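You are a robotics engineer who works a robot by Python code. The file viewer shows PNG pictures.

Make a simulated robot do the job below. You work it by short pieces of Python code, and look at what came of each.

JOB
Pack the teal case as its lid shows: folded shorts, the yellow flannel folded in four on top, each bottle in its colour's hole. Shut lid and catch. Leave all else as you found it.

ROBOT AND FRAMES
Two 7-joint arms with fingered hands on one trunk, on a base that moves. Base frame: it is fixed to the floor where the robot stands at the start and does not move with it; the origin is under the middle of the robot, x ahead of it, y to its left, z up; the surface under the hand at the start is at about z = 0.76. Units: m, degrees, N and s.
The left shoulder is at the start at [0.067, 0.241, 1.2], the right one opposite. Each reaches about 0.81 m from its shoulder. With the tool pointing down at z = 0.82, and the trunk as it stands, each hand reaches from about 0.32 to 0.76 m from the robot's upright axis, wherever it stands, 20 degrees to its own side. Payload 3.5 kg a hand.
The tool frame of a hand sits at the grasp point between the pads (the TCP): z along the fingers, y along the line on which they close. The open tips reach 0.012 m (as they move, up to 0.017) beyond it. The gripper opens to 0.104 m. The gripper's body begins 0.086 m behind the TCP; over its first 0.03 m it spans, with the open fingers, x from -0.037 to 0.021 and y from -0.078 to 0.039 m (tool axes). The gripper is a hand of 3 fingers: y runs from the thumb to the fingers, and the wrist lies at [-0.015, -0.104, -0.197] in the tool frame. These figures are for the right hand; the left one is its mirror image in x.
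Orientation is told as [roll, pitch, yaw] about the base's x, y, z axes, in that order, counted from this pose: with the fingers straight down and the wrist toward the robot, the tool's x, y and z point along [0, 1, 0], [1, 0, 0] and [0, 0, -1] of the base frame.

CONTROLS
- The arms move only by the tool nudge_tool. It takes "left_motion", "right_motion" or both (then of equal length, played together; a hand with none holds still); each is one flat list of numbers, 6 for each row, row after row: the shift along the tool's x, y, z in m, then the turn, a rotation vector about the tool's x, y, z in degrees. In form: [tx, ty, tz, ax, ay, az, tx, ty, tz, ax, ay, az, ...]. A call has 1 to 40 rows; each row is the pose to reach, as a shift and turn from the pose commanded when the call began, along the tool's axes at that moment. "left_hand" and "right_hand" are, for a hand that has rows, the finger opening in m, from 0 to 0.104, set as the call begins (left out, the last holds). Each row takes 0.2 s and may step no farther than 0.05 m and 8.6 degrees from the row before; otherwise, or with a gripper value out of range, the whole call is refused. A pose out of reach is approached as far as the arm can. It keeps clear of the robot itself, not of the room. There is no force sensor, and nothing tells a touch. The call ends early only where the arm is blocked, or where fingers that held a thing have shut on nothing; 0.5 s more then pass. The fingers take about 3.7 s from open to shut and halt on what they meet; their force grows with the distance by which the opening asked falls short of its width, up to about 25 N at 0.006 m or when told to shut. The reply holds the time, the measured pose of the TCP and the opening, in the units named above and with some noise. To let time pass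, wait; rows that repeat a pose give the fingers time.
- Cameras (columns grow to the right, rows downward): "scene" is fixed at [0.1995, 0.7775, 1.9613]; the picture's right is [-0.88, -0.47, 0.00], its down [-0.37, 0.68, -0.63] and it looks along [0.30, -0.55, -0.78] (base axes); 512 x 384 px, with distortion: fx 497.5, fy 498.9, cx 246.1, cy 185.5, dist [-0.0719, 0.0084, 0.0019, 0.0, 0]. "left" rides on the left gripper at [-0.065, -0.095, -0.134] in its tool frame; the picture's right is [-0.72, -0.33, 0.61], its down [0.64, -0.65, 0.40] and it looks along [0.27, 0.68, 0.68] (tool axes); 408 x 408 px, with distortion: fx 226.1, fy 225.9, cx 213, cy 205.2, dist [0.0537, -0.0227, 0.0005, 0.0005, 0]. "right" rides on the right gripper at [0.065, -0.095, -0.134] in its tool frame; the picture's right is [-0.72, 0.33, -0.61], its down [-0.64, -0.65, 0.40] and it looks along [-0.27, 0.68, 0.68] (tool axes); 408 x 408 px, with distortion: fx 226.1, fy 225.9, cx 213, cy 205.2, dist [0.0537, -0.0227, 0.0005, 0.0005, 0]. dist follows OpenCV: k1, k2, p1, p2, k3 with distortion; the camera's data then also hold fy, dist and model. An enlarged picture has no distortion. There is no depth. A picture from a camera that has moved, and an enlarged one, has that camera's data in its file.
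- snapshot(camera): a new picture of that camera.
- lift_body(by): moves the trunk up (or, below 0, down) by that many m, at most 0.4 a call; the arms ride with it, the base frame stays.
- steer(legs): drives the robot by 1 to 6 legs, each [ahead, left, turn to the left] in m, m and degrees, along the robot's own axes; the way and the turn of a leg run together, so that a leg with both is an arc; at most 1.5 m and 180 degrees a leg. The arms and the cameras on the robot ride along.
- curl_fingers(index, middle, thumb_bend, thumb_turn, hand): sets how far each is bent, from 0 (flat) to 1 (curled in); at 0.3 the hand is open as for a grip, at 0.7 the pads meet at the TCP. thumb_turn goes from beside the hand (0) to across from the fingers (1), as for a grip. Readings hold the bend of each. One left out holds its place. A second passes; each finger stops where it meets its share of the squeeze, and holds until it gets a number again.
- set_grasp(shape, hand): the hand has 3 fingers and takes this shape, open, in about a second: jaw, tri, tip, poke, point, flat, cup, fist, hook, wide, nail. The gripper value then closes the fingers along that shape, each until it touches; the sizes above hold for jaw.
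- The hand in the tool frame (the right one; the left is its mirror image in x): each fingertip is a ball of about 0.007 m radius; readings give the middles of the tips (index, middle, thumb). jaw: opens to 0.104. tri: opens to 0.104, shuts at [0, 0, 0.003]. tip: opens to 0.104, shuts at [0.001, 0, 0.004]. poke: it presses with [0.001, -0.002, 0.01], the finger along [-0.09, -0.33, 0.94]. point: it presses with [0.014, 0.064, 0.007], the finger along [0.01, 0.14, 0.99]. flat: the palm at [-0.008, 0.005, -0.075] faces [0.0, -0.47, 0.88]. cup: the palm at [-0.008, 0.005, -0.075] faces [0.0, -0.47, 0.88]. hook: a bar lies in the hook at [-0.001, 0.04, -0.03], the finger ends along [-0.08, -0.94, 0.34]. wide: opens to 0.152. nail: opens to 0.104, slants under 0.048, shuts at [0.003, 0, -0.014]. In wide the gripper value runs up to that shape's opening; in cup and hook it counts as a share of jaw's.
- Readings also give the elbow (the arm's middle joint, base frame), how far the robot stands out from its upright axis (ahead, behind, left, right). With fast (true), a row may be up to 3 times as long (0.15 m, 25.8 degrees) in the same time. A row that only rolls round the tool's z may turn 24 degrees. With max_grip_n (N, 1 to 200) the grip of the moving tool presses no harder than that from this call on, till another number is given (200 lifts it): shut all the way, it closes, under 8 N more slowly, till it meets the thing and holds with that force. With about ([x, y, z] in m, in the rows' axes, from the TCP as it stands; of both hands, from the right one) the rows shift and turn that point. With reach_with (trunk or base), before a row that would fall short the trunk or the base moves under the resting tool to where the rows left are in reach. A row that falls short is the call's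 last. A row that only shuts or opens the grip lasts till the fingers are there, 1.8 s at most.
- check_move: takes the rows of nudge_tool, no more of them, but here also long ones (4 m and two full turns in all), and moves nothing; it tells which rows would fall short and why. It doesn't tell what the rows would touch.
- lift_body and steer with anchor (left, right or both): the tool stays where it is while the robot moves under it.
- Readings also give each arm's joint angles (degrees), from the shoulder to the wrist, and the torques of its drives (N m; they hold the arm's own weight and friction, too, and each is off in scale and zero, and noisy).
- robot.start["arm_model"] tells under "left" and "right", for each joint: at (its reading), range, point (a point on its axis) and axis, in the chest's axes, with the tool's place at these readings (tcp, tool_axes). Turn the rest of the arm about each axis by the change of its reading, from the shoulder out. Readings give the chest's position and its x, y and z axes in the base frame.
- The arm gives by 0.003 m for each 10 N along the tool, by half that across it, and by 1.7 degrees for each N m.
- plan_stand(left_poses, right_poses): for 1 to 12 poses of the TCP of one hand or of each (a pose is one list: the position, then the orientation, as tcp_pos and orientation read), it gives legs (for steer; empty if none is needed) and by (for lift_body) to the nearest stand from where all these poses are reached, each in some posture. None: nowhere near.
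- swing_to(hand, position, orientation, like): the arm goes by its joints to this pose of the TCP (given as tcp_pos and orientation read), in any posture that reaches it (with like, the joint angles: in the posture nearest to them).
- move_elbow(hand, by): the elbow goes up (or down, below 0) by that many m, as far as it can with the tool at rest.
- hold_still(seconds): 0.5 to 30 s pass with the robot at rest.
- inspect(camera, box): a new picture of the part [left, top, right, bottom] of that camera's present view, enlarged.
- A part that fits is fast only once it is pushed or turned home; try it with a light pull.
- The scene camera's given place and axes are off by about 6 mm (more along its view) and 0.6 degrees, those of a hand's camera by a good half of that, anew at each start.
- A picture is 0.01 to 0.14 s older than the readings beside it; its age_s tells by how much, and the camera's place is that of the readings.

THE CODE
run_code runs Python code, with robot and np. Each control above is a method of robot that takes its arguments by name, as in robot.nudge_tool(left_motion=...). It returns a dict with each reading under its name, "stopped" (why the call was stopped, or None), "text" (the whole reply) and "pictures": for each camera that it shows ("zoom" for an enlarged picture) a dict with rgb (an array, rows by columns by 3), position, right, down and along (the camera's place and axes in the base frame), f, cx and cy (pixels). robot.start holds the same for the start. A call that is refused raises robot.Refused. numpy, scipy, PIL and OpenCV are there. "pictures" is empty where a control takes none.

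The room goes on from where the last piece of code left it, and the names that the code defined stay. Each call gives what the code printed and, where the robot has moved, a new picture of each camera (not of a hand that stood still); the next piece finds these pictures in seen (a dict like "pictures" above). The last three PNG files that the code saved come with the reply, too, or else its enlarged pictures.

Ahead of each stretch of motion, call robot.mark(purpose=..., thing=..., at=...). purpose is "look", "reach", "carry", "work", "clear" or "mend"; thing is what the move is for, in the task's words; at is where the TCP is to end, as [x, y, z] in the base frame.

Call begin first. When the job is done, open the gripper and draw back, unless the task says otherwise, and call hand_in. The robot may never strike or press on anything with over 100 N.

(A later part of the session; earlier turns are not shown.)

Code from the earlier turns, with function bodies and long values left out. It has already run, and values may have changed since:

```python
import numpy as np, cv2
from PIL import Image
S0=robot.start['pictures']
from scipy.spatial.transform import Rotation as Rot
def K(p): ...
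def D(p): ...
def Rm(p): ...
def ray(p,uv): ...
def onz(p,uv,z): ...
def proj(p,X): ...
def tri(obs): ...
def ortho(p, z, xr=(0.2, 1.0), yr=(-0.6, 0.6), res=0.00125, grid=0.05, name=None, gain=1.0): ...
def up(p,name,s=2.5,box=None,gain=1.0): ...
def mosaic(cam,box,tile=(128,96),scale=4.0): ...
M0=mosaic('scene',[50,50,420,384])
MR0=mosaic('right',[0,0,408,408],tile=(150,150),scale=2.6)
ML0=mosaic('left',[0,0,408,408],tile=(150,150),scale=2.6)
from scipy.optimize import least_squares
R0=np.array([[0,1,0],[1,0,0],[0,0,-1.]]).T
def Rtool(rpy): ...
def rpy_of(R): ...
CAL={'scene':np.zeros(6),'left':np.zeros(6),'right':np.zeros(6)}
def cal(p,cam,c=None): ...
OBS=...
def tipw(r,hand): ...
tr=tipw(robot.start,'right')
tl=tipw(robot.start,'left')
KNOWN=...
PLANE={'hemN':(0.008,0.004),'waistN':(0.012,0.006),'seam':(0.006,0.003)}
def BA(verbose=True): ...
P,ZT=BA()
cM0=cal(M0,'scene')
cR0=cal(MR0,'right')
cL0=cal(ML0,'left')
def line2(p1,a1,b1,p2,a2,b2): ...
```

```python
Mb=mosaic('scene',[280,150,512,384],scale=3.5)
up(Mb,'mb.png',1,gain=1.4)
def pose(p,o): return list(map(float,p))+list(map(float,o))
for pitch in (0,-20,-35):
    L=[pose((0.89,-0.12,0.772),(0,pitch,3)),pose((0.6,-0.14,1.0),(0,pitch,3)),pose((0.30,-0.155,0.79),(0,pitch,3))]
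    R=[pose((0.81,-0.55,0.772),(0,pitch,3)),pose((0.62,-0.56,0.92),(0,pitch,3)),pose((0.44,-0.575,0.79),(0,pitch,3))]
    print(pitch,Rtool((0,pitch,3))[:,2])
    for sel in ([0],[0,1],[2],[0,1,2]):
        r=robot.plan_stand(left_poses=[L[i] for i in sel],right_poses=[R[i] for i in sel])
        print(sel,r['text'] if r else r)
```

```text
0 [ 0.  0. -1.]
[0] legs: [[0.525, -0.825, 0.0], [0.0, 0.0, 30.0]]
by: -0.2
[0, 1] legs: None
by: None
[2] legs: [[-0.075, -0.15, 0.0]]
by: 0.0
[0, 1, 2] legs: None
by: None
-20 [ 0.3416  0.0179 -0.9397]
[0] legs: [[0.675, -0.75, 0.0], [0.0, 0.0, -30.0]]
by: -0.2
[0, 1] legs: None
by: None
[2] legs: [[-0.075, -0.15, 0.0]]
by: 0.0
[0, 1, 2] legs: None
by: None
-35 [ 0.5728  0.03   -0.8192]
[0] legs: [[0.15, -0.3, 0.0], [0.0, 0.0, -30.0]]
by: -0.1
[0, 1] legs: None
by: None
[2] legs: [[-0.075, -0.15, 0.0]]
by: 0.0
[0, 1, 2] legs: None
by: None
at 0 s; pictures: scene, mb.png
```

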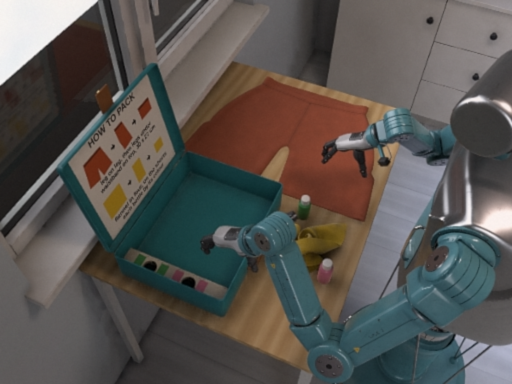

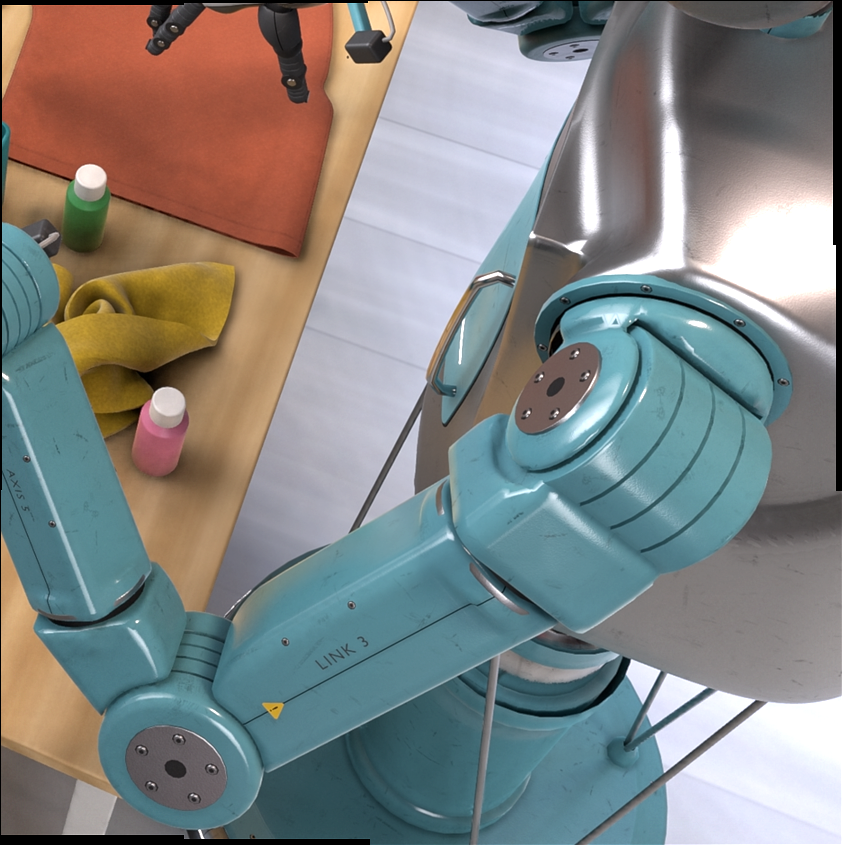

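```python
AM=robot.start['arm_model']
def _rv(ax,a):
    x,y,z=ax; c=np.cos(a); s=np.sin(a); C=1-c
    return np.array([[c+x*x*C,x*y*C-z*s,x*z*C+y*s],[y*x*C+z*s,c+y*y*C,y*z*C-x*s],[z*x*C-y*s,z*y*C+x*s,c+z*z*C]])
_M={h:dict(at=np.array(AM[h]['at']),pt=np.array(AM[h]['point']),ax=np.array([np.array(a)/np.linalg.norm(a) for a in AM[h]['axis']]),tcp=np.array(AM[h]['tcp']),R=Rot.from_matrix(np.array(AM[h]['tool_axes']).T).as_matrix(),rg=np.array(AM[h]['range'])) for h in AM}
def fk(h,q,full=False):
    m=_M[h]; R=np.eye(3); t=np.zeros(3); pts=[];axs=[]
    for i in range(7):
        pts.append(R@m['pt'][i]+t); axs.append(R@m['ax'][i])
        Ri=_rv(m['ax'][i],np.radians(q[i]-m['at'][i])); ti=m['pt'][i]-Ri@m['pt'][i]
        t=R@ti+t; R=R@Ri
    p=R@m['tcp']+t
    return (p,R@m['R'],np.array(pts),np.array(axs)) if full else (p,R@m['R'])
def chest(x=0,y=0,hd=0,dz=0,pitch=7.475):
    Rz=Rot.from_euler('z',hd,degrees=True).as_matrix(); Rp=Rot.from_euler('y',pitch,degrees=True).as_matrix()
    return np.array([x,y,0.8457+dz])+Rz@Rp@np.array([0,0,0.36]),Rz@Rp
def chest_of(r): return np.array(r['chest position']),np.array(r['chest axes']).T
def ik(h,p,R,ch,q0=None,it=80):
    m=_M[h]; q=np.array(m['at'] if q0 is None else q0,float)
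    pc=ch[1].T@(np.array(p)-ch[0]); Rc=ch[1].T@R
    lo,hi=m['rg'][:,0]+2,m['rg'][:,1]-1.5
    for k in range(it):
        P_,R_,pts,axs=fk(h,q,True)
        e=np.concatenate([pc-P_,0.25*Rot.from_matrix(Rc@R_.T).as_rotvec()])
        if np.linalg.norm(e)<3e-4: break
        J=np.vstack([np.cross(axs,P_-pts).T,0.25*axs.T])
        free=np.ones(7,bool)
        for _ in range(3):
            Jf=J*free; dq=np.degrees(Jf.T@np.linalg.solve(Jf@Jf.T+4e-4*np.eye(6),e))
            bad=((q>=hi)&(dq>0))|((q<=lo)&(dq<0))
            if not (bad&free).any(): break
            free&=~bad
        dq*=min(1,12/max(1e-9,np.abs(dq).max())); q=np.clip(q+dq,lo,hi)
    P_,R_,pts,axs=fk(h,q,True)
    return q,np.linalg.norm(pc-P_),np.degrees(np.linalg.norm(Rot.from_matrix(Rc@R_.T).as_rotvec())),ch[0]+pts@ch[1].T
def okay(h,p,o,ch,q0=None):
    q,ep,er,pts=ik(h,p,Rtool(o),ch,q0); return ep<0.002 and er<1
ch0=chest(0,0,0)
for h,ys in (('left',(0.3,0.15,0.0,-0.1)),):
  for z in (0.775,1.08):
    for yaw in (-90,-45,0,45,90):
        print(z,'yaw',yaw,end=' | ')
        for y in ys:
            xs=[x for x in np.arange(0.24,0.86,0.02) if okay(h,(x,y,z),(0,0,yaw),ch0)]
            print(y,(round(min(xs),2),round(max(xs),2)) if xs else None,end='  ')
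        print()
print('cabinet',onz(cal(S0['scene'],'scene'),(327,87),0),onz(cal(S0['scene'],'scene'),(480,128),0))
for uv in [(1420,245),(750,52),(128,884),(1070,1305),(1175,1080)]: print(onz(cM0,uv,ZT))
```

```text
0.775 yaw -90 | 0.3 (np.float64(0.24), np.float64(0.56))  0.15 (np.float64(0.24), np.float64(0.58))  0.0 (np.float64(0.24), np.float64(0.56))  -0.1 (np.float64(0.24), np.float64(0.52))  
0.775 yaw -45 | 0.3 (np.float64(0.24), np.float64(0.64))  0.15 (np.float64(0.24), np.float64(0.66))  0.0 (np.float64(0.24), np.float64(0.64))  -0.1 (np.float64(0.24), np.float64(0.6))  
0.775 yaw 0 | 0.3 (np.float64(0.24), np.float64(0.7))  0.15 (np.float64(0.24), np.float64(0.7))  0.0 (np.float64(0.24), np.float64(0.66))  -0.1 (np.float64(0.24), np.float64(0.58))  
0.775 yaw 45 | 0.3 (np.float64(0.24), np.float64(0.68))  0.15 (np.float64(0.24), np.float64(0.66))  0.0 (np.float64(0.24), np.float64(0.58))  -0.1 (np.float64(0.38), np.float64(0.42))  
0.775 yaw 90 | 0.3 (np.float64(0.24), np.float64(0.62))  0.15 (np.float64(0.24), np.float64(0.58))  0.0 (np.float64(0.42), np.float64(0.48))  -0.1 None  
1.08 yaw -90 | 0.3 (np.float64(0.24), np.float64(0.6))  0.15 (np.float64(0.28), np.float64(0.62))  0.0 (np.float64(0.24), np.float64(0.6))  -0.1 (np.float64(0.24), np.float64(0.58))  
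1.08 yaw -45 | 0.3 (np.float64(0.32), np.float64(0.68))  0.15 (np.float64(0.36), np.float64(0.7))  0.0 (np.float64(0.3), np.float64(0.68))  -0.1 (np.float64(0.24), np.float64(0.64))  
1.08 yaw 0 | 0.3 (np.float64(0.4), np.float64(0.74))  0.15 (np.float64(0.4), np.float64(0.74))  0.0 (np.float64(0.24), np.float64(0.7))  -0.1 (np.float64(0.24), np.float64(0.64))  
1.08 yaw 45 | 0.3 (np.float64(0.38), np.float64(0.72))  0.15 (np.float64(0.32), np.float64(0.7))  0.0 (np.float64(0.24), np.float64(0.64))  -0.1 (np.float64(0.32), np.float64(0.5))  
1.08 yaw 90 | 0.3 (np.float64(0.32), np.float64(0.66))  0.15 (np.float64(0.26), np.float64(0.52))  0.0 (np.float64(0.24), np.float64(0.52))  -0.1 None  
cabinet [ 0.8608 -1.5109  0.    ] [-0.0408 -1.6063  0.    ]
[ 0.3313 -0.6378  0.7585]
[ 0.986  -0.5967  0.7585]
[0.9188 0.4002 0.7585]
[0.239  0.3575 0.7585]
[0.2358 0.1955 0.7585]
at 0 s; pictures: none, as the robot has not moved
```

```python
from scipy.interpolate import CubicSpline, PchipInterpolator
LAST={'r':robot.start}; CMD={}; LOG=[]
def meas(h,r=None):
    r=r or LAST['r']; return np.array(r[h+'_tcp_pos'],float),Rtool(r[h+'_orientation'])
def sync(hs=('left','right')):
    for h in hs: CMD[h]=meas(h)
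sync()
def show(r,hs=('left','right')):
    print('t',r['clock'],'stopped',r['stopped'],'base',r['robot x, y, heading'],'chest',r['chest position'])
    for h in hs: print(' ',h,r[h+'_tcp_pos'],r[h+'_orientation'],'gap',r[h+'_finger_gap'],'bend',r[h+'_bend'],'\n     tips',r[h+'_fingertips'],'\n     q',r[h+'_joint angles'],'tq',r[h+'_joint torques'],'elb',r[h+'_elbow'])
def done(r,resync=False,quiet=False,hs=('left','right')):
    LAST['r']=r; LOG.append(r)
    if resync or r['stopped']: sync()
    if r['stopped']: print('STOPPED',r['text'][:600])
    if not quiet: show(r,hs)
    return r
def asR(o): return o if np.shape(o)==(3,3) else Rtool(o)
def plan(way,v=0.04,w=7.0,ease=True,nmin=1,start=None):
    """way: {hand:[(p,o),...]} same count of waypoints; returns {hand:[(p,R)...]} rows on a smooth path"""
    hs=list(way); n=len(way[hs[0]]); st=start or CMD
    Ps={h:np.array([st[h][0]]+[np.array(p,float) for p,o in way[h]]) for h in hs}
    Rs={h:[st[h][1]]+[asR(o) for p,o in way[h]] for h in hs}
    seg=np.zeros(n)
    for h in hs:
        for i in range(n):
            seg[i]=max(seg[i],np.linalg.norm(Ps[h][i+1]-Ps[h][i])/v,np.degrees(Rot.from_matrix(Rs[h][i+1]@Rs[h][i].T).magnitude())/w,1e-3)
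    s=np.concatenate([[0],np.cumsum(seg)])
    fp={h:PchipInterpolator(s,Ps[h]) for h in hs}
    from scipy.spatial.transform import Slerp
    fr={h:Slerp(s,Rot.from_matrix(Rs[h])) for h in hs}
    ss=np.linspace(0,s[-1],400); d=np.zeros(399)
    for h in hs:
        d=np.maximum(d,np.linalg.norm(np.diff(fp[h](ss),axis=0),axis=1)/v)
        rr=fr[h](ss); d=np.maximum(d,np.degrees((rr[1:]*rr[:-1].inv()).magnitude())/w)
    L=np.concatenate([[0],np.cumsum(d+1e-9)])
    N=max(nmin,int(np.ceil(L[-1]+(1.5 if ease and L[-1]>1.0 else 0))))
    wts=np.ones(N)
    if ease and N>=3:
        wts[0]=0.5; wts[-1]=0.35
        if N>=5: wts[-2]=0.7
    tt=np.cumsum(wts)/wts.sum()*L[-1]; sq=np.clip(np.interp(tt,L,ss),0,s[-1])
    return {h:[(fp[h](x),fr[h](x).as_matrix()) for x in sq] for h in hs}
def rows(h,poses):
    p0,R0_=CMD[h]; out=[]
    for p,R in poses: out+=list(R0_.T@(np.array(p)-p0))+list(np.degrees(Rot.from_matrix(R0_.T@R).as_rotvec()))
    return [float(x) for x in out]
def check(pl):
    n=len(next(iter(pl.values())))
    idx=sorted(set(np.linspace(0,n-1,min(n,40)).round().astype(int)))
    r=robot.check_move(**{h+'_motion':rows(h,[pl[h][i] for i in idx]) for h in pl}); print(n,'rows:',r['text']); return r
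def run(pl,grip=None,quiet=False,**kw):
    n=len(next(iter(pl.values())))
    for a in range(0,n,40):
        args={h+'_motion':rows(h,pl[h][a:a+40]) for h in pl}
        if grip and a==0: args.update({h+'_hand':float(g) for h,g in grip.items()})
        r=robot.nudge_tool(**args,**kw)
        for h in pl: CMD[h]=(np.array(pl[h][a:a+40][-1][0]),pl[h][a:a+40][-1][1])
        done(r,quiet=quiet or a+40<n,hs=list(pl))
        if r['stopped']: break
    for h in pl:
        e=meas(h)[0]-CMD[h][0]
        print('   err',h,np.round(e*1000,1))
    return r
def goto_base(x,y,hd,**kw):
    bx,by,bh=LAST['r']['robot x, y, heading']; dth=np.radians(hd-bh)
    d=Rot.from_euler('z',-bh,degrees=True).apply([x-bx,y-by,0])[:2]
    if abs(dth)>1e-3:
        A=np.array([[np.sin(dth),np.cos(dth)-1],[1-np.cos(dth),np.sin(dth)]])/dth; d=np.linalg.solve(A,d)
    return done(robot.steer(legs=[[float(d[0]),float(d[1]),float(hd-bh)]],**kw),resync=True)
TH=4.0; U=np.array([np.cos(np.radians(TH)),np.sin(np.radians(TH)),0]); V=np.array([-U[1],U[0],0]); Z=np.array([0,0,1.])
C0=np.array([0.6058,-0.2777,0])
def S(u,v,z): return C0+u*U+v*V+z*Z
gL=S(-0.295,0.160,0.82); gR=S(-0.181,-0.275,0.82)
robot.mark(purpose='reach',thing='shorts',at=[float(x) for x in S(-0.295,0.160,0.772)])
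r=goto_base(-0.02,-0.36,4)
pl=plan({'left':[(S(-0.24,0.19,0.92),(0,0,TH)),(gL,(0,0,TH))],'right':[(S(-0.20,-0.25,0.89),(0,0,TH)),(gR,(0,0,TH))]},v=0.025)
check(pl)
```

```text
t 2.2 stopped None base [-0.0233, -0.3605, 4.5] chest [0.0265, -0.3614, 1.2026]
  left [0.461, -0.0545, 0.9631] [0.1, 0.0, 4.1] gap 0.1037 bend [0.3, 0.3, 0.3, 0.97] 
     tips [[-0.0052, 0.0581, 0.0032], [0.0113, 0.0589, 0.0041], [-0.0001, -0.0587, 0.0019]] 
     q [33.6, 27.0, -7.9, 120.7, 25.3, -103.5, 20.2] tq [13.79, 5.92, 1.8, 4.21, -0.21, 0.29, -0.06] elb [0.163, 0.025, 0.97]
  right [0.3702, -0.4879, 0.9146] [0.1, 0.0, 4.3] gap 0.1036 bend [0.3, 0.3, 0.3, 0.97] 
     tips [[0.006, 0.0588, 0.0028], [-0.0114, 0.0588, 0.0043], [-0.0003, -0.0591, 0.0022]] 
     q [20.8, 22.3, -32.9, 143.2, 4.6, -111.3, 40.5] tq [8.58, 1.12, 2.98, 2.02, -0.47, 0.45, 0.11] elb [0.16, -0.691, 0.928]
12 rows: left hand would fall short: row 7, 8, 9, 10 (row 7: joint 4 at its end (1 is at the shoulder); short by 0.022 m and 0.0 degrees; another posture of the arm reaches the last pose; with reach_with the robot looks for a place from which the rows are in reach)
left fingertips at the last pose, as now bent (base frame): [[0.359, -0.14, 0.817], [0.358, -0.123, 0.816], [0.241, -0.142, 0.818]]
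right fingertips at the last pose, as now bent (base frame): [[0.502, -0.554, 0.817], [0.504, -0.57, 0.816], [0.385, -0.568, 0.818]]
at 2 s; pictures: scene, right, left
```

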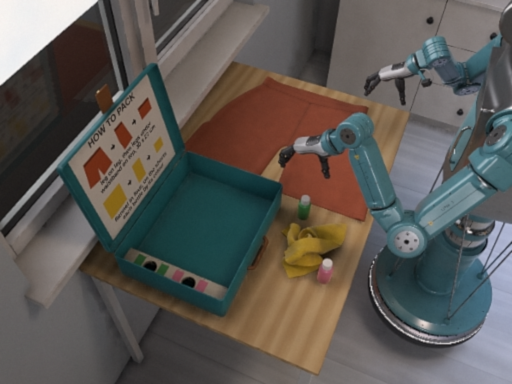

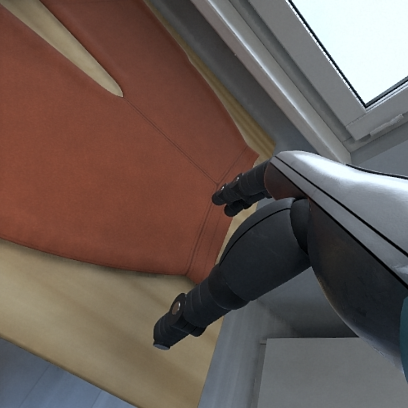

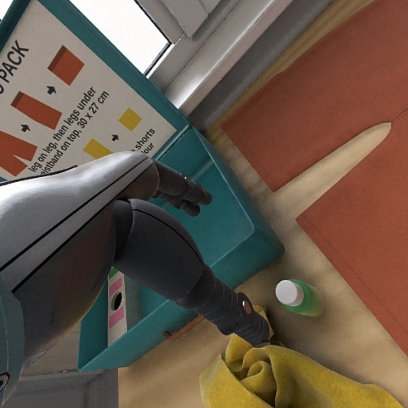

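```python
M1=mosaic('scene',[235,170,385,300],tile=(85,64),scale=6)
up(M1,'m1.png',1,gain=1.4)
MR1=mosaic('right',[0,0,408,408],tile=(150,150),scale=2.6); up(MR1,'mr1.png',1,gain=1.2)
ML1=mosaic('left',[0,0,408,408],tile=(150,150),scale=2.6); up(ML1,'ml1.png',1,gain=1.3)
```

```text
at 2 s; pictures: m1.png, mr1.png, ml1.png
```

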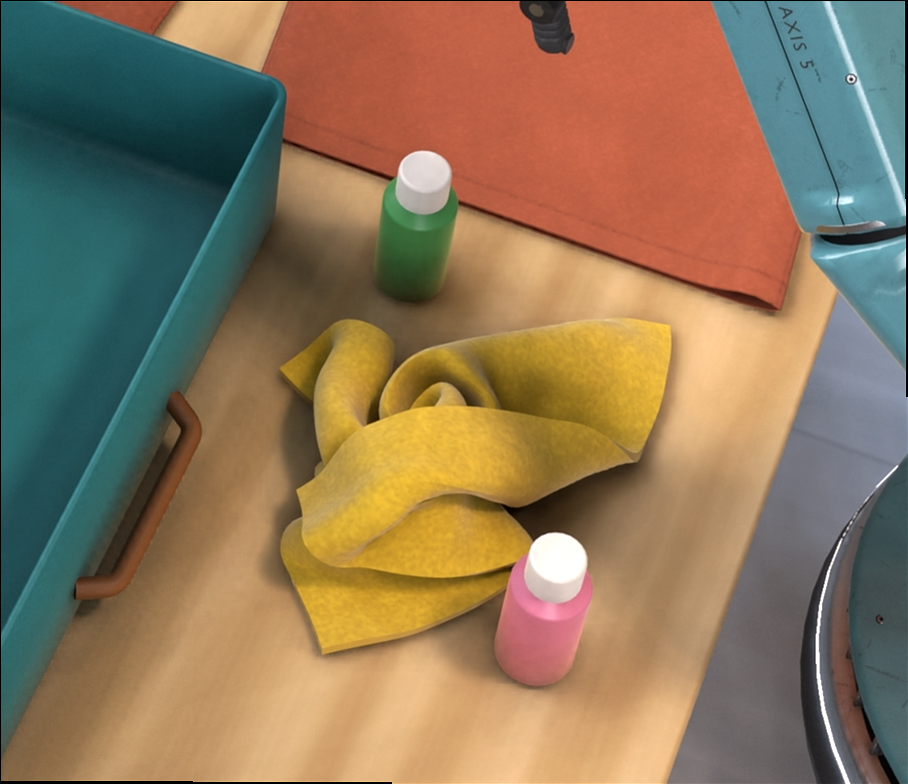

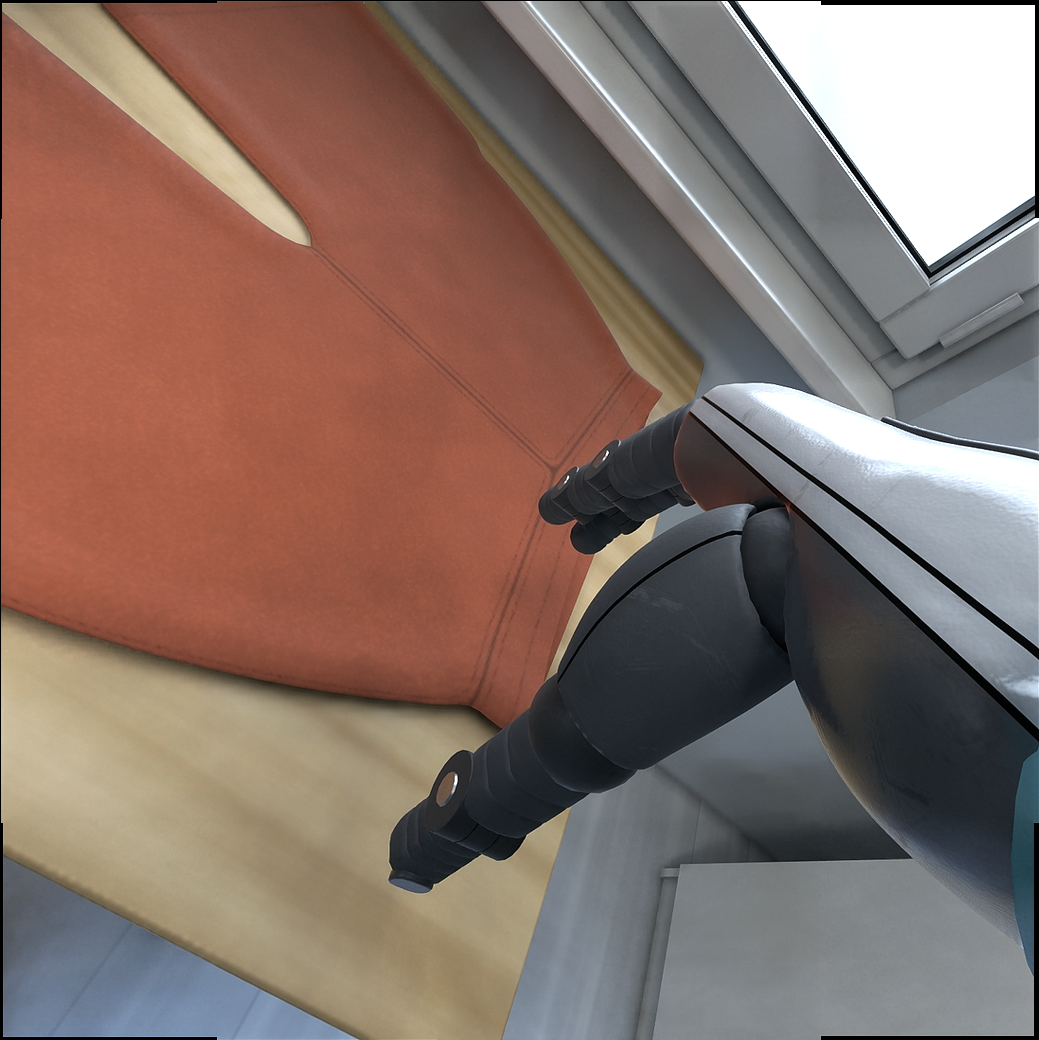

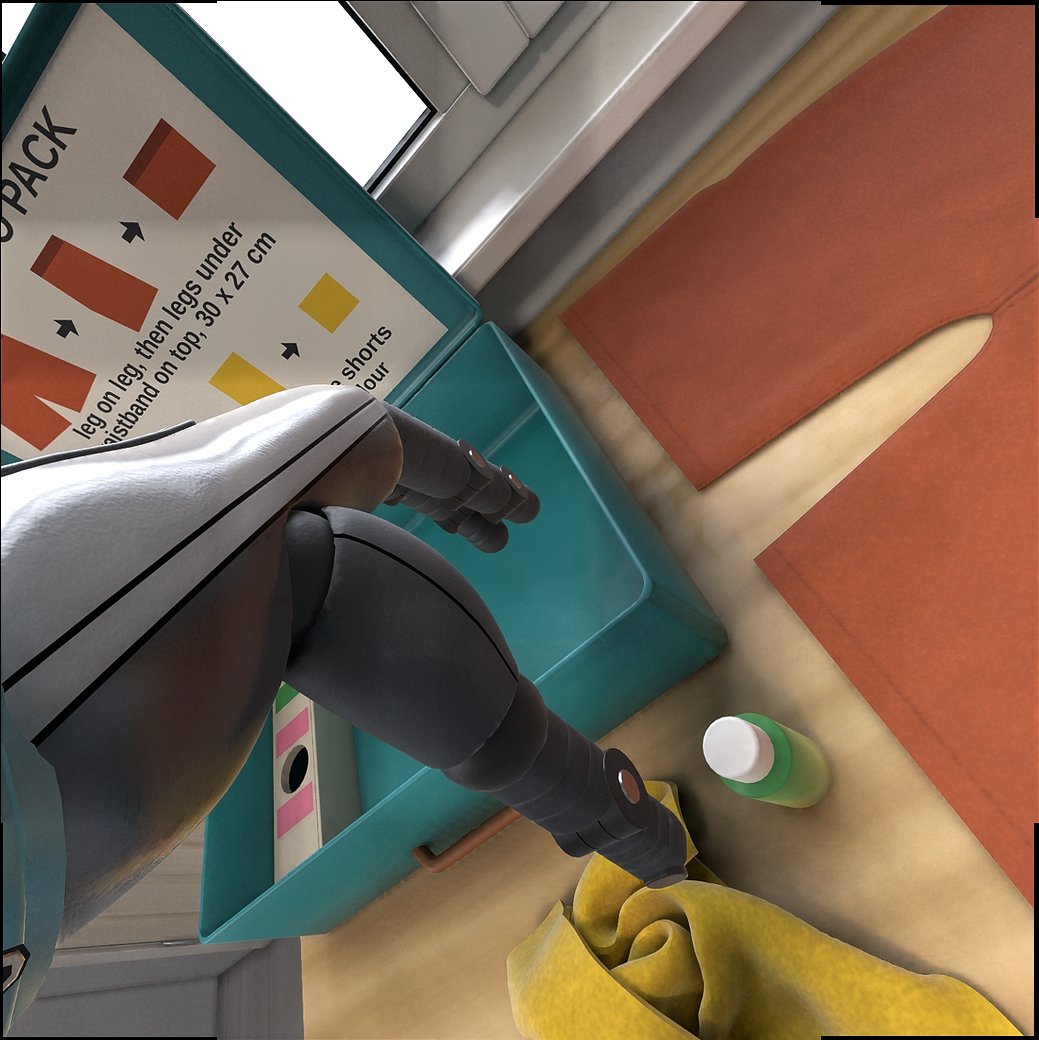

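```python
OBS['shBR'].append(('left',ML1,(448,328)))
OBS['gcap']+= [('left',ML1,(732,745)),('scene',M1,(425,174))]
OBS['seam'].append(('right',MR1,(555,469)))
OBS['farhem_out']=[('right',MR0,(556,237)),('left',ML1,(561,315))]
OBS['farhem_in']=[('right',MR0,(454,382)),('left',ML1,(701,490))]
OBS['nearhem_in']=[('right',MR0,(414,437)),('left',ML1,(754,559))]
OBS['crotch']=[('scene',M0,(967,394)),('left',ML1,(994,315)),('right',MR1,(311,247))]
OBS['waistfar']=[('scene',M0,(889,115)),('right',MR1,(662,392))]
OBS['shTR']=[('scene',M0,(402,104)),('left',ML1,(85,5))]
del OBS['shTR']
OBS['r3a']=[('scene',M0,(409,197)),('left',ML1,(162,119))]
OBS['r3b']=[('scene',M0,(423,238)),('left',ML1,(215,165))]
OBS['r3c']=[('scene',M0,(383,287)),('left',ML1,(178,220))]
OBS['y3a']=[('scene',M0,(459,355)),('left',ML1,(326,273))]
OBS['y3c']=[('scene',M0,(444,423)),('left',ML1,(333,332))]
for k in ('farhem_out','farhem_in','nearhem_in'): PLANE[k]=(0.006,0.004)
P,ZT=BA()
```

```text
scene [ 1.2 -0.9  1. ] [ 0.37 -0.21 -0.08]
left [-0.8  0.2 -1.5] [ 0.03 -0.04  0.15]
right [ 2.2 -0.2  0.8] [ 0.   -0.17 -0.18]
table 0.7566169699768343 cost 8.104341194712019
hemN [ 0.2787 -0.1132  0.7652] [array([0.6, 0.4]), array([ 0.1, -0.2])]
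waistN [ 0.4306 -0.5867  0.7664] [array([-0.2,  0.5]), array([0.5, 0. ])]
gcap [ 0.4473 -0.051   0.844 ] [array([-0.3,  0.8]), array([-0.3,  0.9]), array([-0.7,  0.3]), array([-0.2, -1.5])]
shBR [ 0.8495 -0.0025  0.8702] [array([-0.4, -0.2]), array([ 0.6, -0.5]), array([0.6, 0.2]), array([0.2, 0.7])]
shBL [0.8272 0.3262 0.8697] [array([0., 0.]), array([-0., -0.])]
shTL [0.8735 0.3301 1.1535] [array([ 0.3, -1.3]), array([-0.2,  1.1])]
y1 [0.8532 0.2296 0.9836] [array([ 0.1, -0.3]), array([-0.1,  0.3])]
y2 [0.843  0.2289 0.9217] [array([-0. ,  0.1]), array([ 0. , -0.1])]
y3 [0.838  0.3002 0.9204] [array([-0. ,  0.4]), array([ 0. , -0.5])]
y4 [0.8488 0.3015 0.9829] [array([ 0. , -0.3]), array([-0. ,  0.3])]
p1 [0.5674 0.2882 0.8072] [array([0.9, 1.2]), array([-0.4, -1.3])]
p2 [0.5913 0.29   0.806 ] [array([-0.2, -0.3]), array([0.1, 0.3])]
p3 [0.6367 0.2932 0.8055] [array([-0.3, -0.5]), array([0.1, 0.6])]
p4 [0.6586 0.2947 0.8079] [array([-0.3, -0.7]), array([0.1, 0.8])]
g1 [0.6821 0.2956 0.8069] [array([0.1, 0.2]), array([-0. , -0.3])]
g2 [0.7029 0.2973 0.8087] [array([-0.1, -0.4]), array([0.1, 0.5])]
g3 [0.7503 0.3004 0.8081] [array([0.1, 0.3]), array([-0. , -0.4])]
g4 [0.7714 0.3015 0.8086] [array([0. , 0.1]), array([-0. , -0.1])]
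trayfar [0.807  0.2969 0.804 ] [array([-0. , -0.1]), array([0. , 0.1])]
flc [ 0.323  -0.0803  0.7653] [array([0.9, 0.5]), array([ 0.2, -0.3])]
seam [ 0.6244 -0.5087  0.7629] [array([-0.5, -2.1]), array([-0.9,  1.2]), array([-0.6, -0.4])]
farhem_out [ 0.9167 -0.0732  0.762 ] [array([0.9, 0.4]), array([-0.6,  0.7])]
farhem_in [ 0.6273 -0.0913  0.7627] [array([-0. ,  0.1]), array([-0.1, -0. ])]
nearhem_in [ 0.5599 -0.0946  0.7625] [array([-0.3, -0.8]), array([ 0.7, -0.2])]
crotch [ 0.6062 -0.281   0.7611] [array([0. , 1.6]), array([-0.1, -1.9]), array([-0.7,  0.2])]
waistfar [ 0.8149 -0.5539  0.777 ] [array([-0. ,  0.1]), array([ 0.1, -0. ])]
r3a [0.8853 0.0268 1.0972] [array([-0.1,  0.4]), array([-0. , -0.4])]
r3b [0.8812 0.0261 1.0617] [array([-0.1,  1.8]), array([-0. , -1.5])]
r3c [0.8785 0.0752 1.0606] [array([-0.,  1.]), array([-0.1, -1. ])]
y3a [0.8633 0.0322 0.9677] [array([-0. , -0.4]), array([0. , 0.4])]
y3c [0.8572 0.0674 0.9357] [array([-0.1, -1. ]), array([0.1, 1.2])]
at 2 s; pictures: none, as the robot has not moved
```

```python
pl=plan({'left':[((0.42,-0.12,0.905),(0,0,TH)),((0.345,-0.136,0.835),(0,0,TH)),(S(-0.295,0.160,0.795),(0,0,TH))],
         'right':[((0.40,-0.52,0.885),(0,0,TH)),((0.432,-0.555,0.835),(0,0,TH)),(S(-0.181,-0.275,0.80),(0,0,TH))]},v=0.022)
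c=check(pl)
if 'short' not in c['text']:
    r=run(pl,grip={'left':0.044,'right':0.048})
    ML2=mosaic('left',[130,130,408,408],tile=(110,110),scale=3.6); up(ML2,'ml.png',1,gain=1.3)
    MR2=mosaic('right',[20,130,298,408],tile=(110,110),scale=3.6); up(MR2,'mr.png',1,gain=1.2)
```

```text
14 rows: every row is in reach
left fingertips at the last pose, as now bent (base frame): [[0.359, -0.14, 0.792], [0.358, -0.123, 0.791], [0.241, -0.142, 0.793]]
right fingertips at the last pose, as now bent (base frame): [[0.502, -0.554, 0.797], [0.504, -0.57, 0.796], [0.385, -0.568, 0.798]]
t 5.3 stopped None base [-0.0233, -0.3603, 4.5] chest [0.0263, -0.3598, 1.2026]
  left [0.3, -0.1373, 0.795] [0.0, 0.0, 4.1] gap 0.0441 bend [0.53, 0.53, 0.53, 1.0] 
     tips [[-0.0061, 0.0285, 0.0039], [0.0118, 0.0287, 0.0036], [0.0001, -0.0303, 0.0027]] 
     q [-11.2, 27.5, -21.4, 137.2, -3.4, -77.3, 34.9] tq [2.78, 4.3, 0.97, 6.52, -0.31, 0.37, -0.06] elb [-0.042, 0.007, 0.933]
  right [0.4441, -0.5638, 0.7999] [0.0, 0.1, 4.2] gap 0.0481 bend [0.52, 0.51, 0.51, 1.0] 
     tips [[0.0061, 0.0313, 0.0044], [-0.0112, 0.0307, 0.0038], [-0.0004, -0.0331, 0.003]] 
     q [11.0, 31.6, -22.2, 119.1, 11.8, -75.8, 33.5] tq [8.06, 2.93, 4.53, 3.19, -0.51, 0.51, 0.06] elb [0.117, -0.744, 0.94]
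   err left [-0.4  1.4  0. ]
   err right [-0.3  0.9 -0.1]
at 5 s; pictures: scene, right, left, ml.png, mr.png
```

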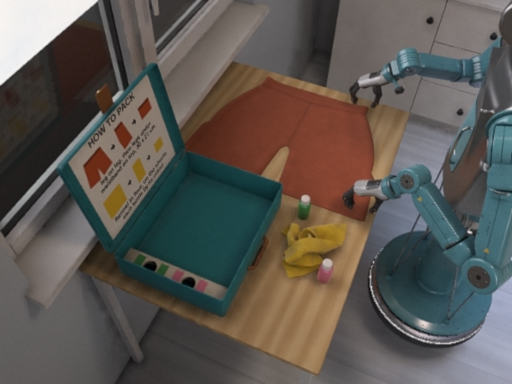

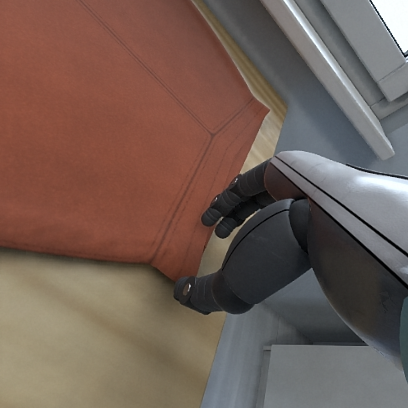

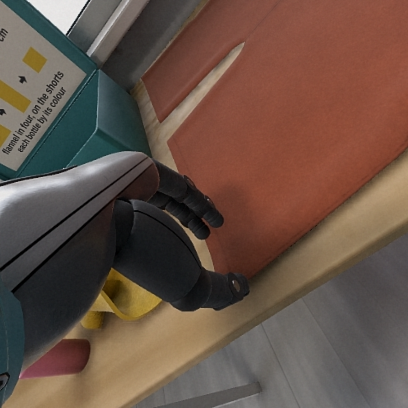

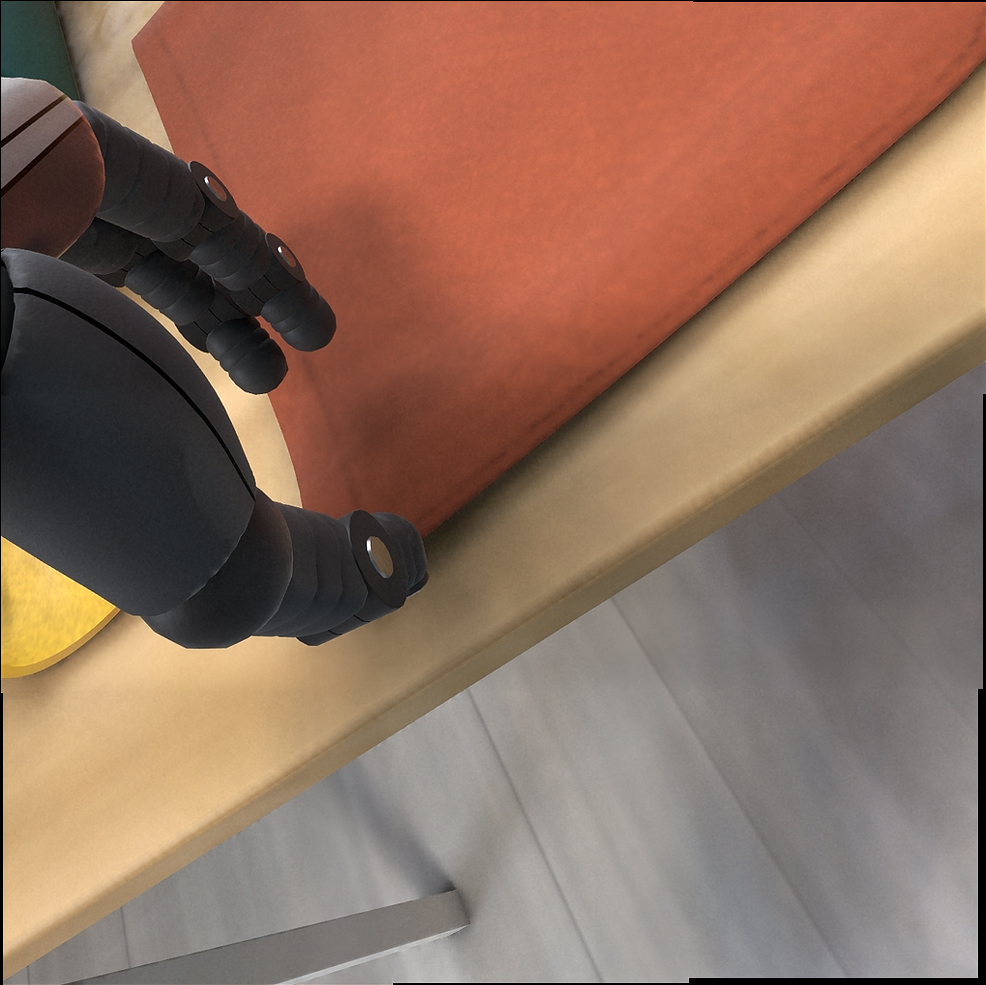

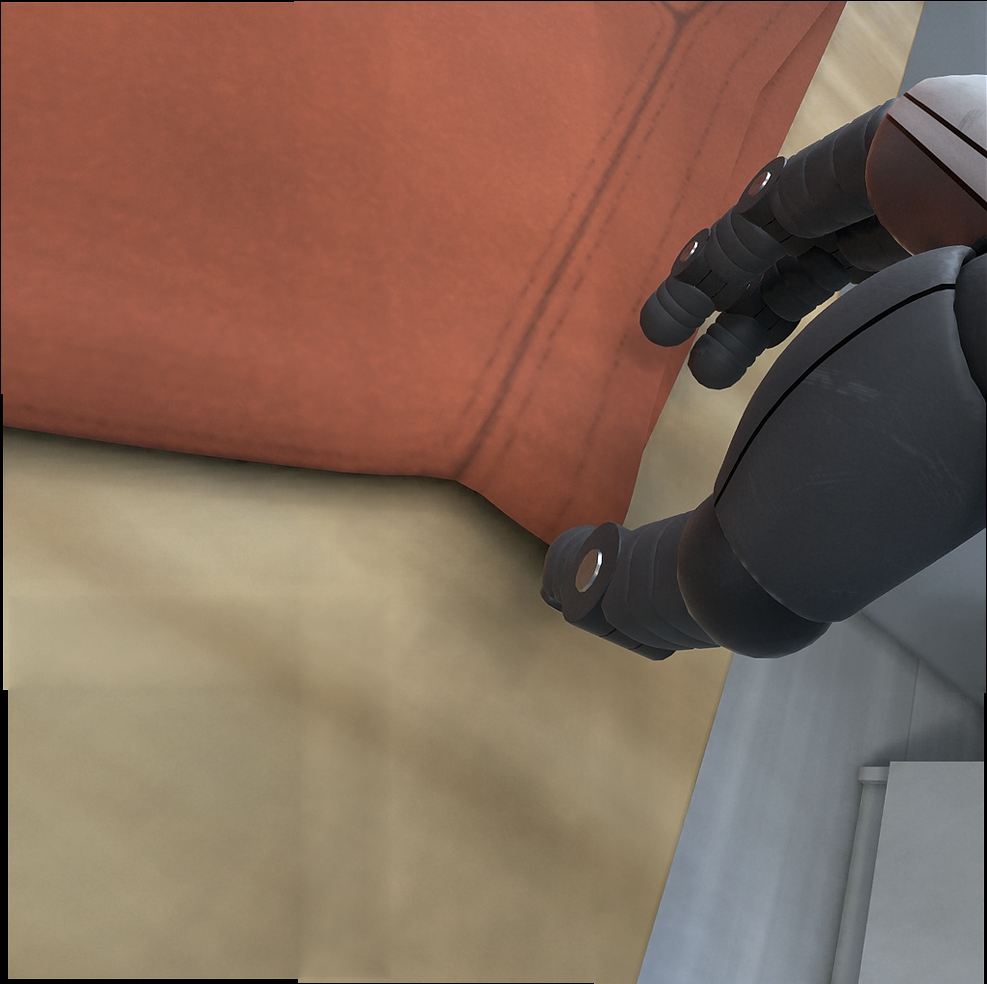

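```python
cR2=cal(MR2,'right'); cL2=cal(ML2,'left'); cR1=cal(MR1,'right'); cM0=cal(M0,'scene'); cR0=cal(MR0,'right')
print('notch',tri([(cR2,(457,480)),(cR1,(471,706)),(cM0,(1285,268))]),tri([(cR2,(457,480)),(cR1,(471,706)),(cR0,(826,981))]))
print('seam',tri([(cR2,(682,17)),(cR1,(555,469)),(cM0,(1058,224))]))
print('waist corner',tri([(cM0,(1296,236)),(cR0,(862,995))]))
for z in (0.762,0.77,0.777): print(z,[onz(cR2,uv,z)[:2] for uv in [(625,520),(660,420),(550,545)]],[onz(cM0,uv,z)[:2] for uv in [(1296,236),(1240,226)]])
print('hem edge',[onz(cL2,uv,0.763)[:2] for uv in [(300,500),(270,400),(430,535),(600,400)]])
print(tipw(LAST['r'],'left'),tipw(LAST['r'],'right'))
```

```text
notch (array([ 0.4249, -0.5437,  0.7662]), array([0.0002, 0.0005, 0.0006])) (array([ 0.4242, -0.5436,  0.7658]), array([0.0006, 0.0003, 0.001 ]))
seam (array([ 0.6242, -0.5089,  0.7623]), array([0.0006, 0.0009, 0.0014]))
waist corner (array([ 0.4311, -0.5891,  0.7648]), array([0.0002, 0.0002]))
0.762 [array([ 0.4466, -0.5854]), array([ 0.4769, -0.5808]), array([ 0.429 , -0.5713])] [array([ 0.4315, -0.5924]), array([ 0.4797, -0.5813])]
0.77 [array([ 0.442 , -0.5818]), array([ 0.4709, -0.5775]), array([ 0.4252, -0.5684])] [array([ 0.4299, -0.5833]), array([ 0.4778, -0.5723])]
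0.777 [array([ 0.4379, -0.5786]), array([ 0.4656, -0.5745]), array([ 0.4218, -0.5658])] [array([ 0.4286, -0.5753]), array([ 0.4762, -0.5644])]
hem edge [array([ 0.3067, -0.1073]), array([ 0.3387, -0.1076]), array([ 0.2809, -0.1372]), array([ 0.2866, -0.1853])]
[[ 0.3289 -0.1413  0.7911]
 [ 0.3278 -0.1235  0.7914]
 [ 0.2698 -0.1394  0.7923]] [[ 0.4749 -0.5554  0.7954]
 [ 0.4755 -0.5727  0.796 ]
 [ 0.4111 -0.5666  0.797 ]]
at 5 s; pictures: none, as the robot has not moved
```

```python
pl=plan({'left':[(S(-0.295,0.158,0.768),(0,0,TH))],'right':[(S(-0.182,-0.270,0.768),(0,0,TH))]},v=0.012)
r=run(pl)
```

```text
t 6.7 stopped None base [-0.0233, -0.3603, 4.5] chest [0.0252, -0.3598, 1.2028]
  left [0.3012, -0.1393, 0.7723] [-0.1, -0.8, 4.2] gap 0.0439 bend [0.54, 0.54, 0.52, 1.0] 
     tips [[-0.0062, 0.0275, 0.0033], [0.0106, 0.0281, 0.0036], [0.0001, -0.0303, 0.0027]] 
     q [-12.6, 26.8, -22.2, 132.8, -5.8, -71.5, 35.8] tq [-1.3, 2.84, -0.34, 2.75, 0.29, -0.19, -0.07] elb [-0.049, 0.002, 0.933]
  right [0.4443, -0.559, 0.773] [0.0, -0.8, 4.1] gap 0.0481 bend [0.52, 0.52, 0.51, 1.0] 
     tips [[0.0061, 0.0313, 0.0044], [-0.0106, 0.0301, 0.0033], [-0.0004, -0.0331, 0.003]] 
     q [9.2, 30.0, -23.5, 115.0, 8.3, -70.3, 33.9] tq [3.08, 2.97, 1.25, 1.3, 0.4, -0.32, 0.1] elb [0.108, -0.736, 0.934]
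   err left [0.7 1.4 4.3]
   err right [1.2 0.7 5. ]
at 7 s; pictures: scene, right, left
```

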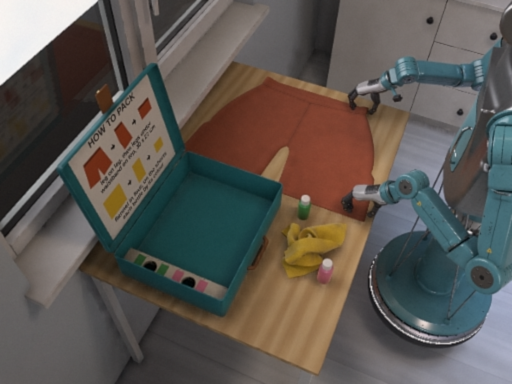

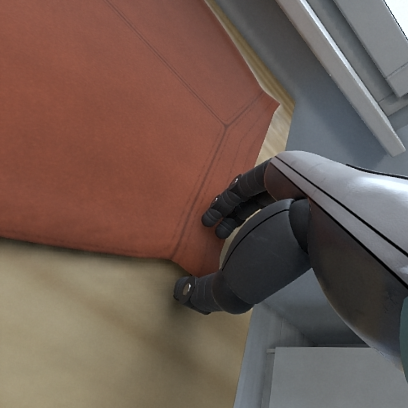

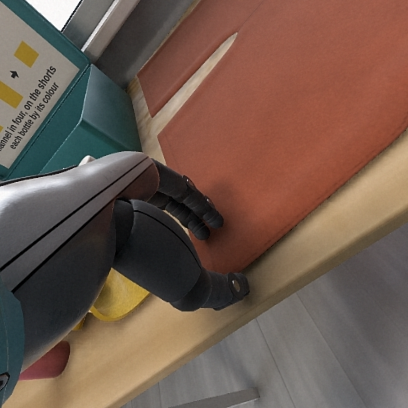

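```python
pL=(S(-0.295,0.158,0.7695),Rtool((0,-3.5,TH))); pR=(S(-0.182,-0.270,0.770),Rtool((0,-3.5,TH)))
r=run({'left':[pL]*10,'right':[pR]*10},grip={'left':0,'right':0})
def handzoom(h,name=None,gain=1.3,box=None):
    b=box or ([150,170,290,310] if h=='left' else [140,170,280,310])
    p=robot.inspect(camera=h,box=b)['pictures']['zoom']
    if name: up(p,name,1.6,gain=gain)
    return p
def both(name='hz.png',gain=1.4,boxes=None):
    a=handzoom('left',box=boxes and boxes[0]); b=handzoom('right',box=boxes and boxes[1])
    im=np.clip(np.hstack([a['rgb'],b['rgb']])*gain,0,255).astype(np.uint8)
    Image.fromarray(im).resize((1224,612),Image.BICUBIC).save(name); return a,b
both()
```

```text
t 9.2 stopped None base [-0.0233, -0.3604, 4.5] chest [0.0253, -0.3599, 1.2027]
  left [0.3004, -0.1404, 0.7741] [-0.2, -3.5, 4.2] gap 0.0 bend [0.71, 0.71, 0.7, 1.0] 
     tips [[-0.0064, -0.0026, 0.0028], [0.0115, 0.0006, 0.0055], [-0.0003, -0.0153, 0.004]] 
     q [-14.8, 26.8, -22.3, 133.5, -8.9, -68.0, 36.8] tq [-0.86, 3.35, 0.35, 1.43, -0.2, -0.18, -0.11] elb [-0.06, 0.002, 0.936]
  right [0.4444, -0.558, 0.7744] [-0.1, -4.0, 4.0] gap 0.0 bend [0.7, 0.71, 0.7, 1.0] 
     tips [[0.0061, 0.0033, 0.0039], [-0.0111, 0.0032, 0.0054], [-0.001, -0.0123, 0.0037]] 
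     q [7.0, 29.9, -23.3, 116.3, 5.0, -67.2, 35.1] tq [3.18, 3.62, 1.82, 1.35, 0.16, -0.35, 0.06] elb [0.098, -0.737, 0.933]
   err left [-0.1  0.3  4.6]
   err right [1.3 1.7 4.4]
at 9 s; pictures: scene, right, left, hz.png
```

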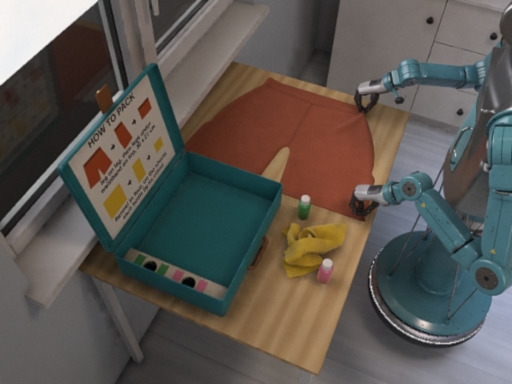

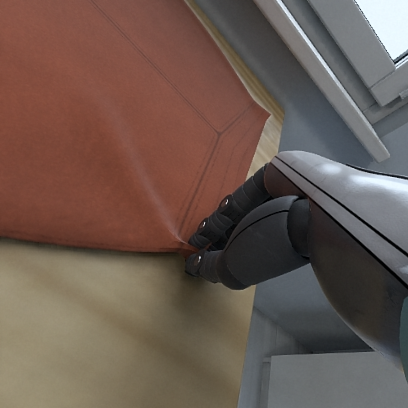

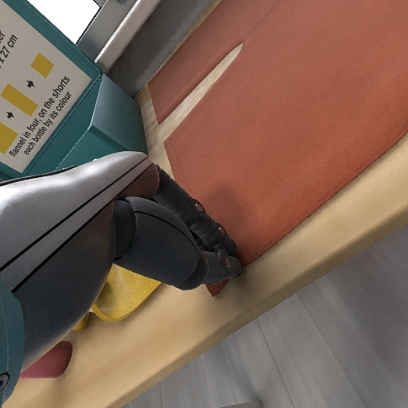

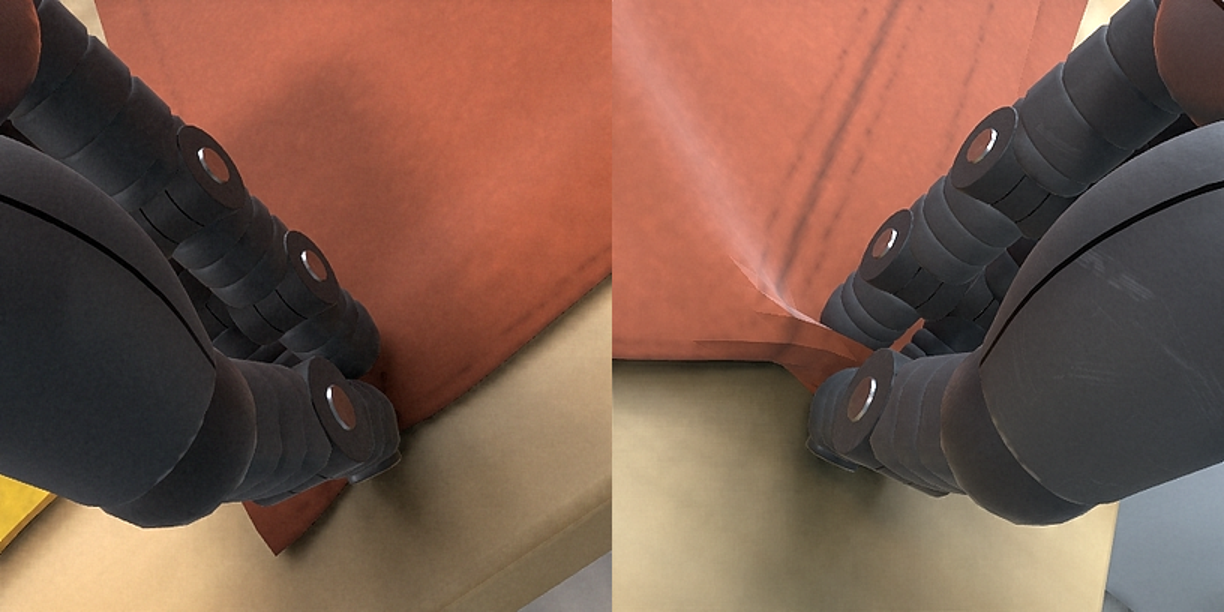

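```python
a=robot.inspect(camera='scene',box=[330,175,400,235])['pictures']['zoom']; up(a,'a.png',1.8,gain=1.4)
b=robot.inspect(camera='scene',box=[335,75,405,135])['pictures']['zoom']; up(b,'b.png',1.8,gain=1.4)
c=robot.inspect(camera='left',box=[195,230,265,300])['pictures']['zoom']; up(c,'c.png',2,gain=2.0)
print(tipw(LAST['r'],'left'),tipw(LAST['r'],'right'))
```

```text
[[ 0.2985 -0.147   0.7712]
 [ 0.3005 -0.1289  0.7686]
 [ 0.2854 -0.1418  0.7692]] [[ 0.4475 -0.5517  0.7707]
 [ 0.4487 -0.5688  0.7693]
 [ 0.4325 -0.5598  0.7699]]
at 10 s; pictures: a.png, b.png, c.png
```

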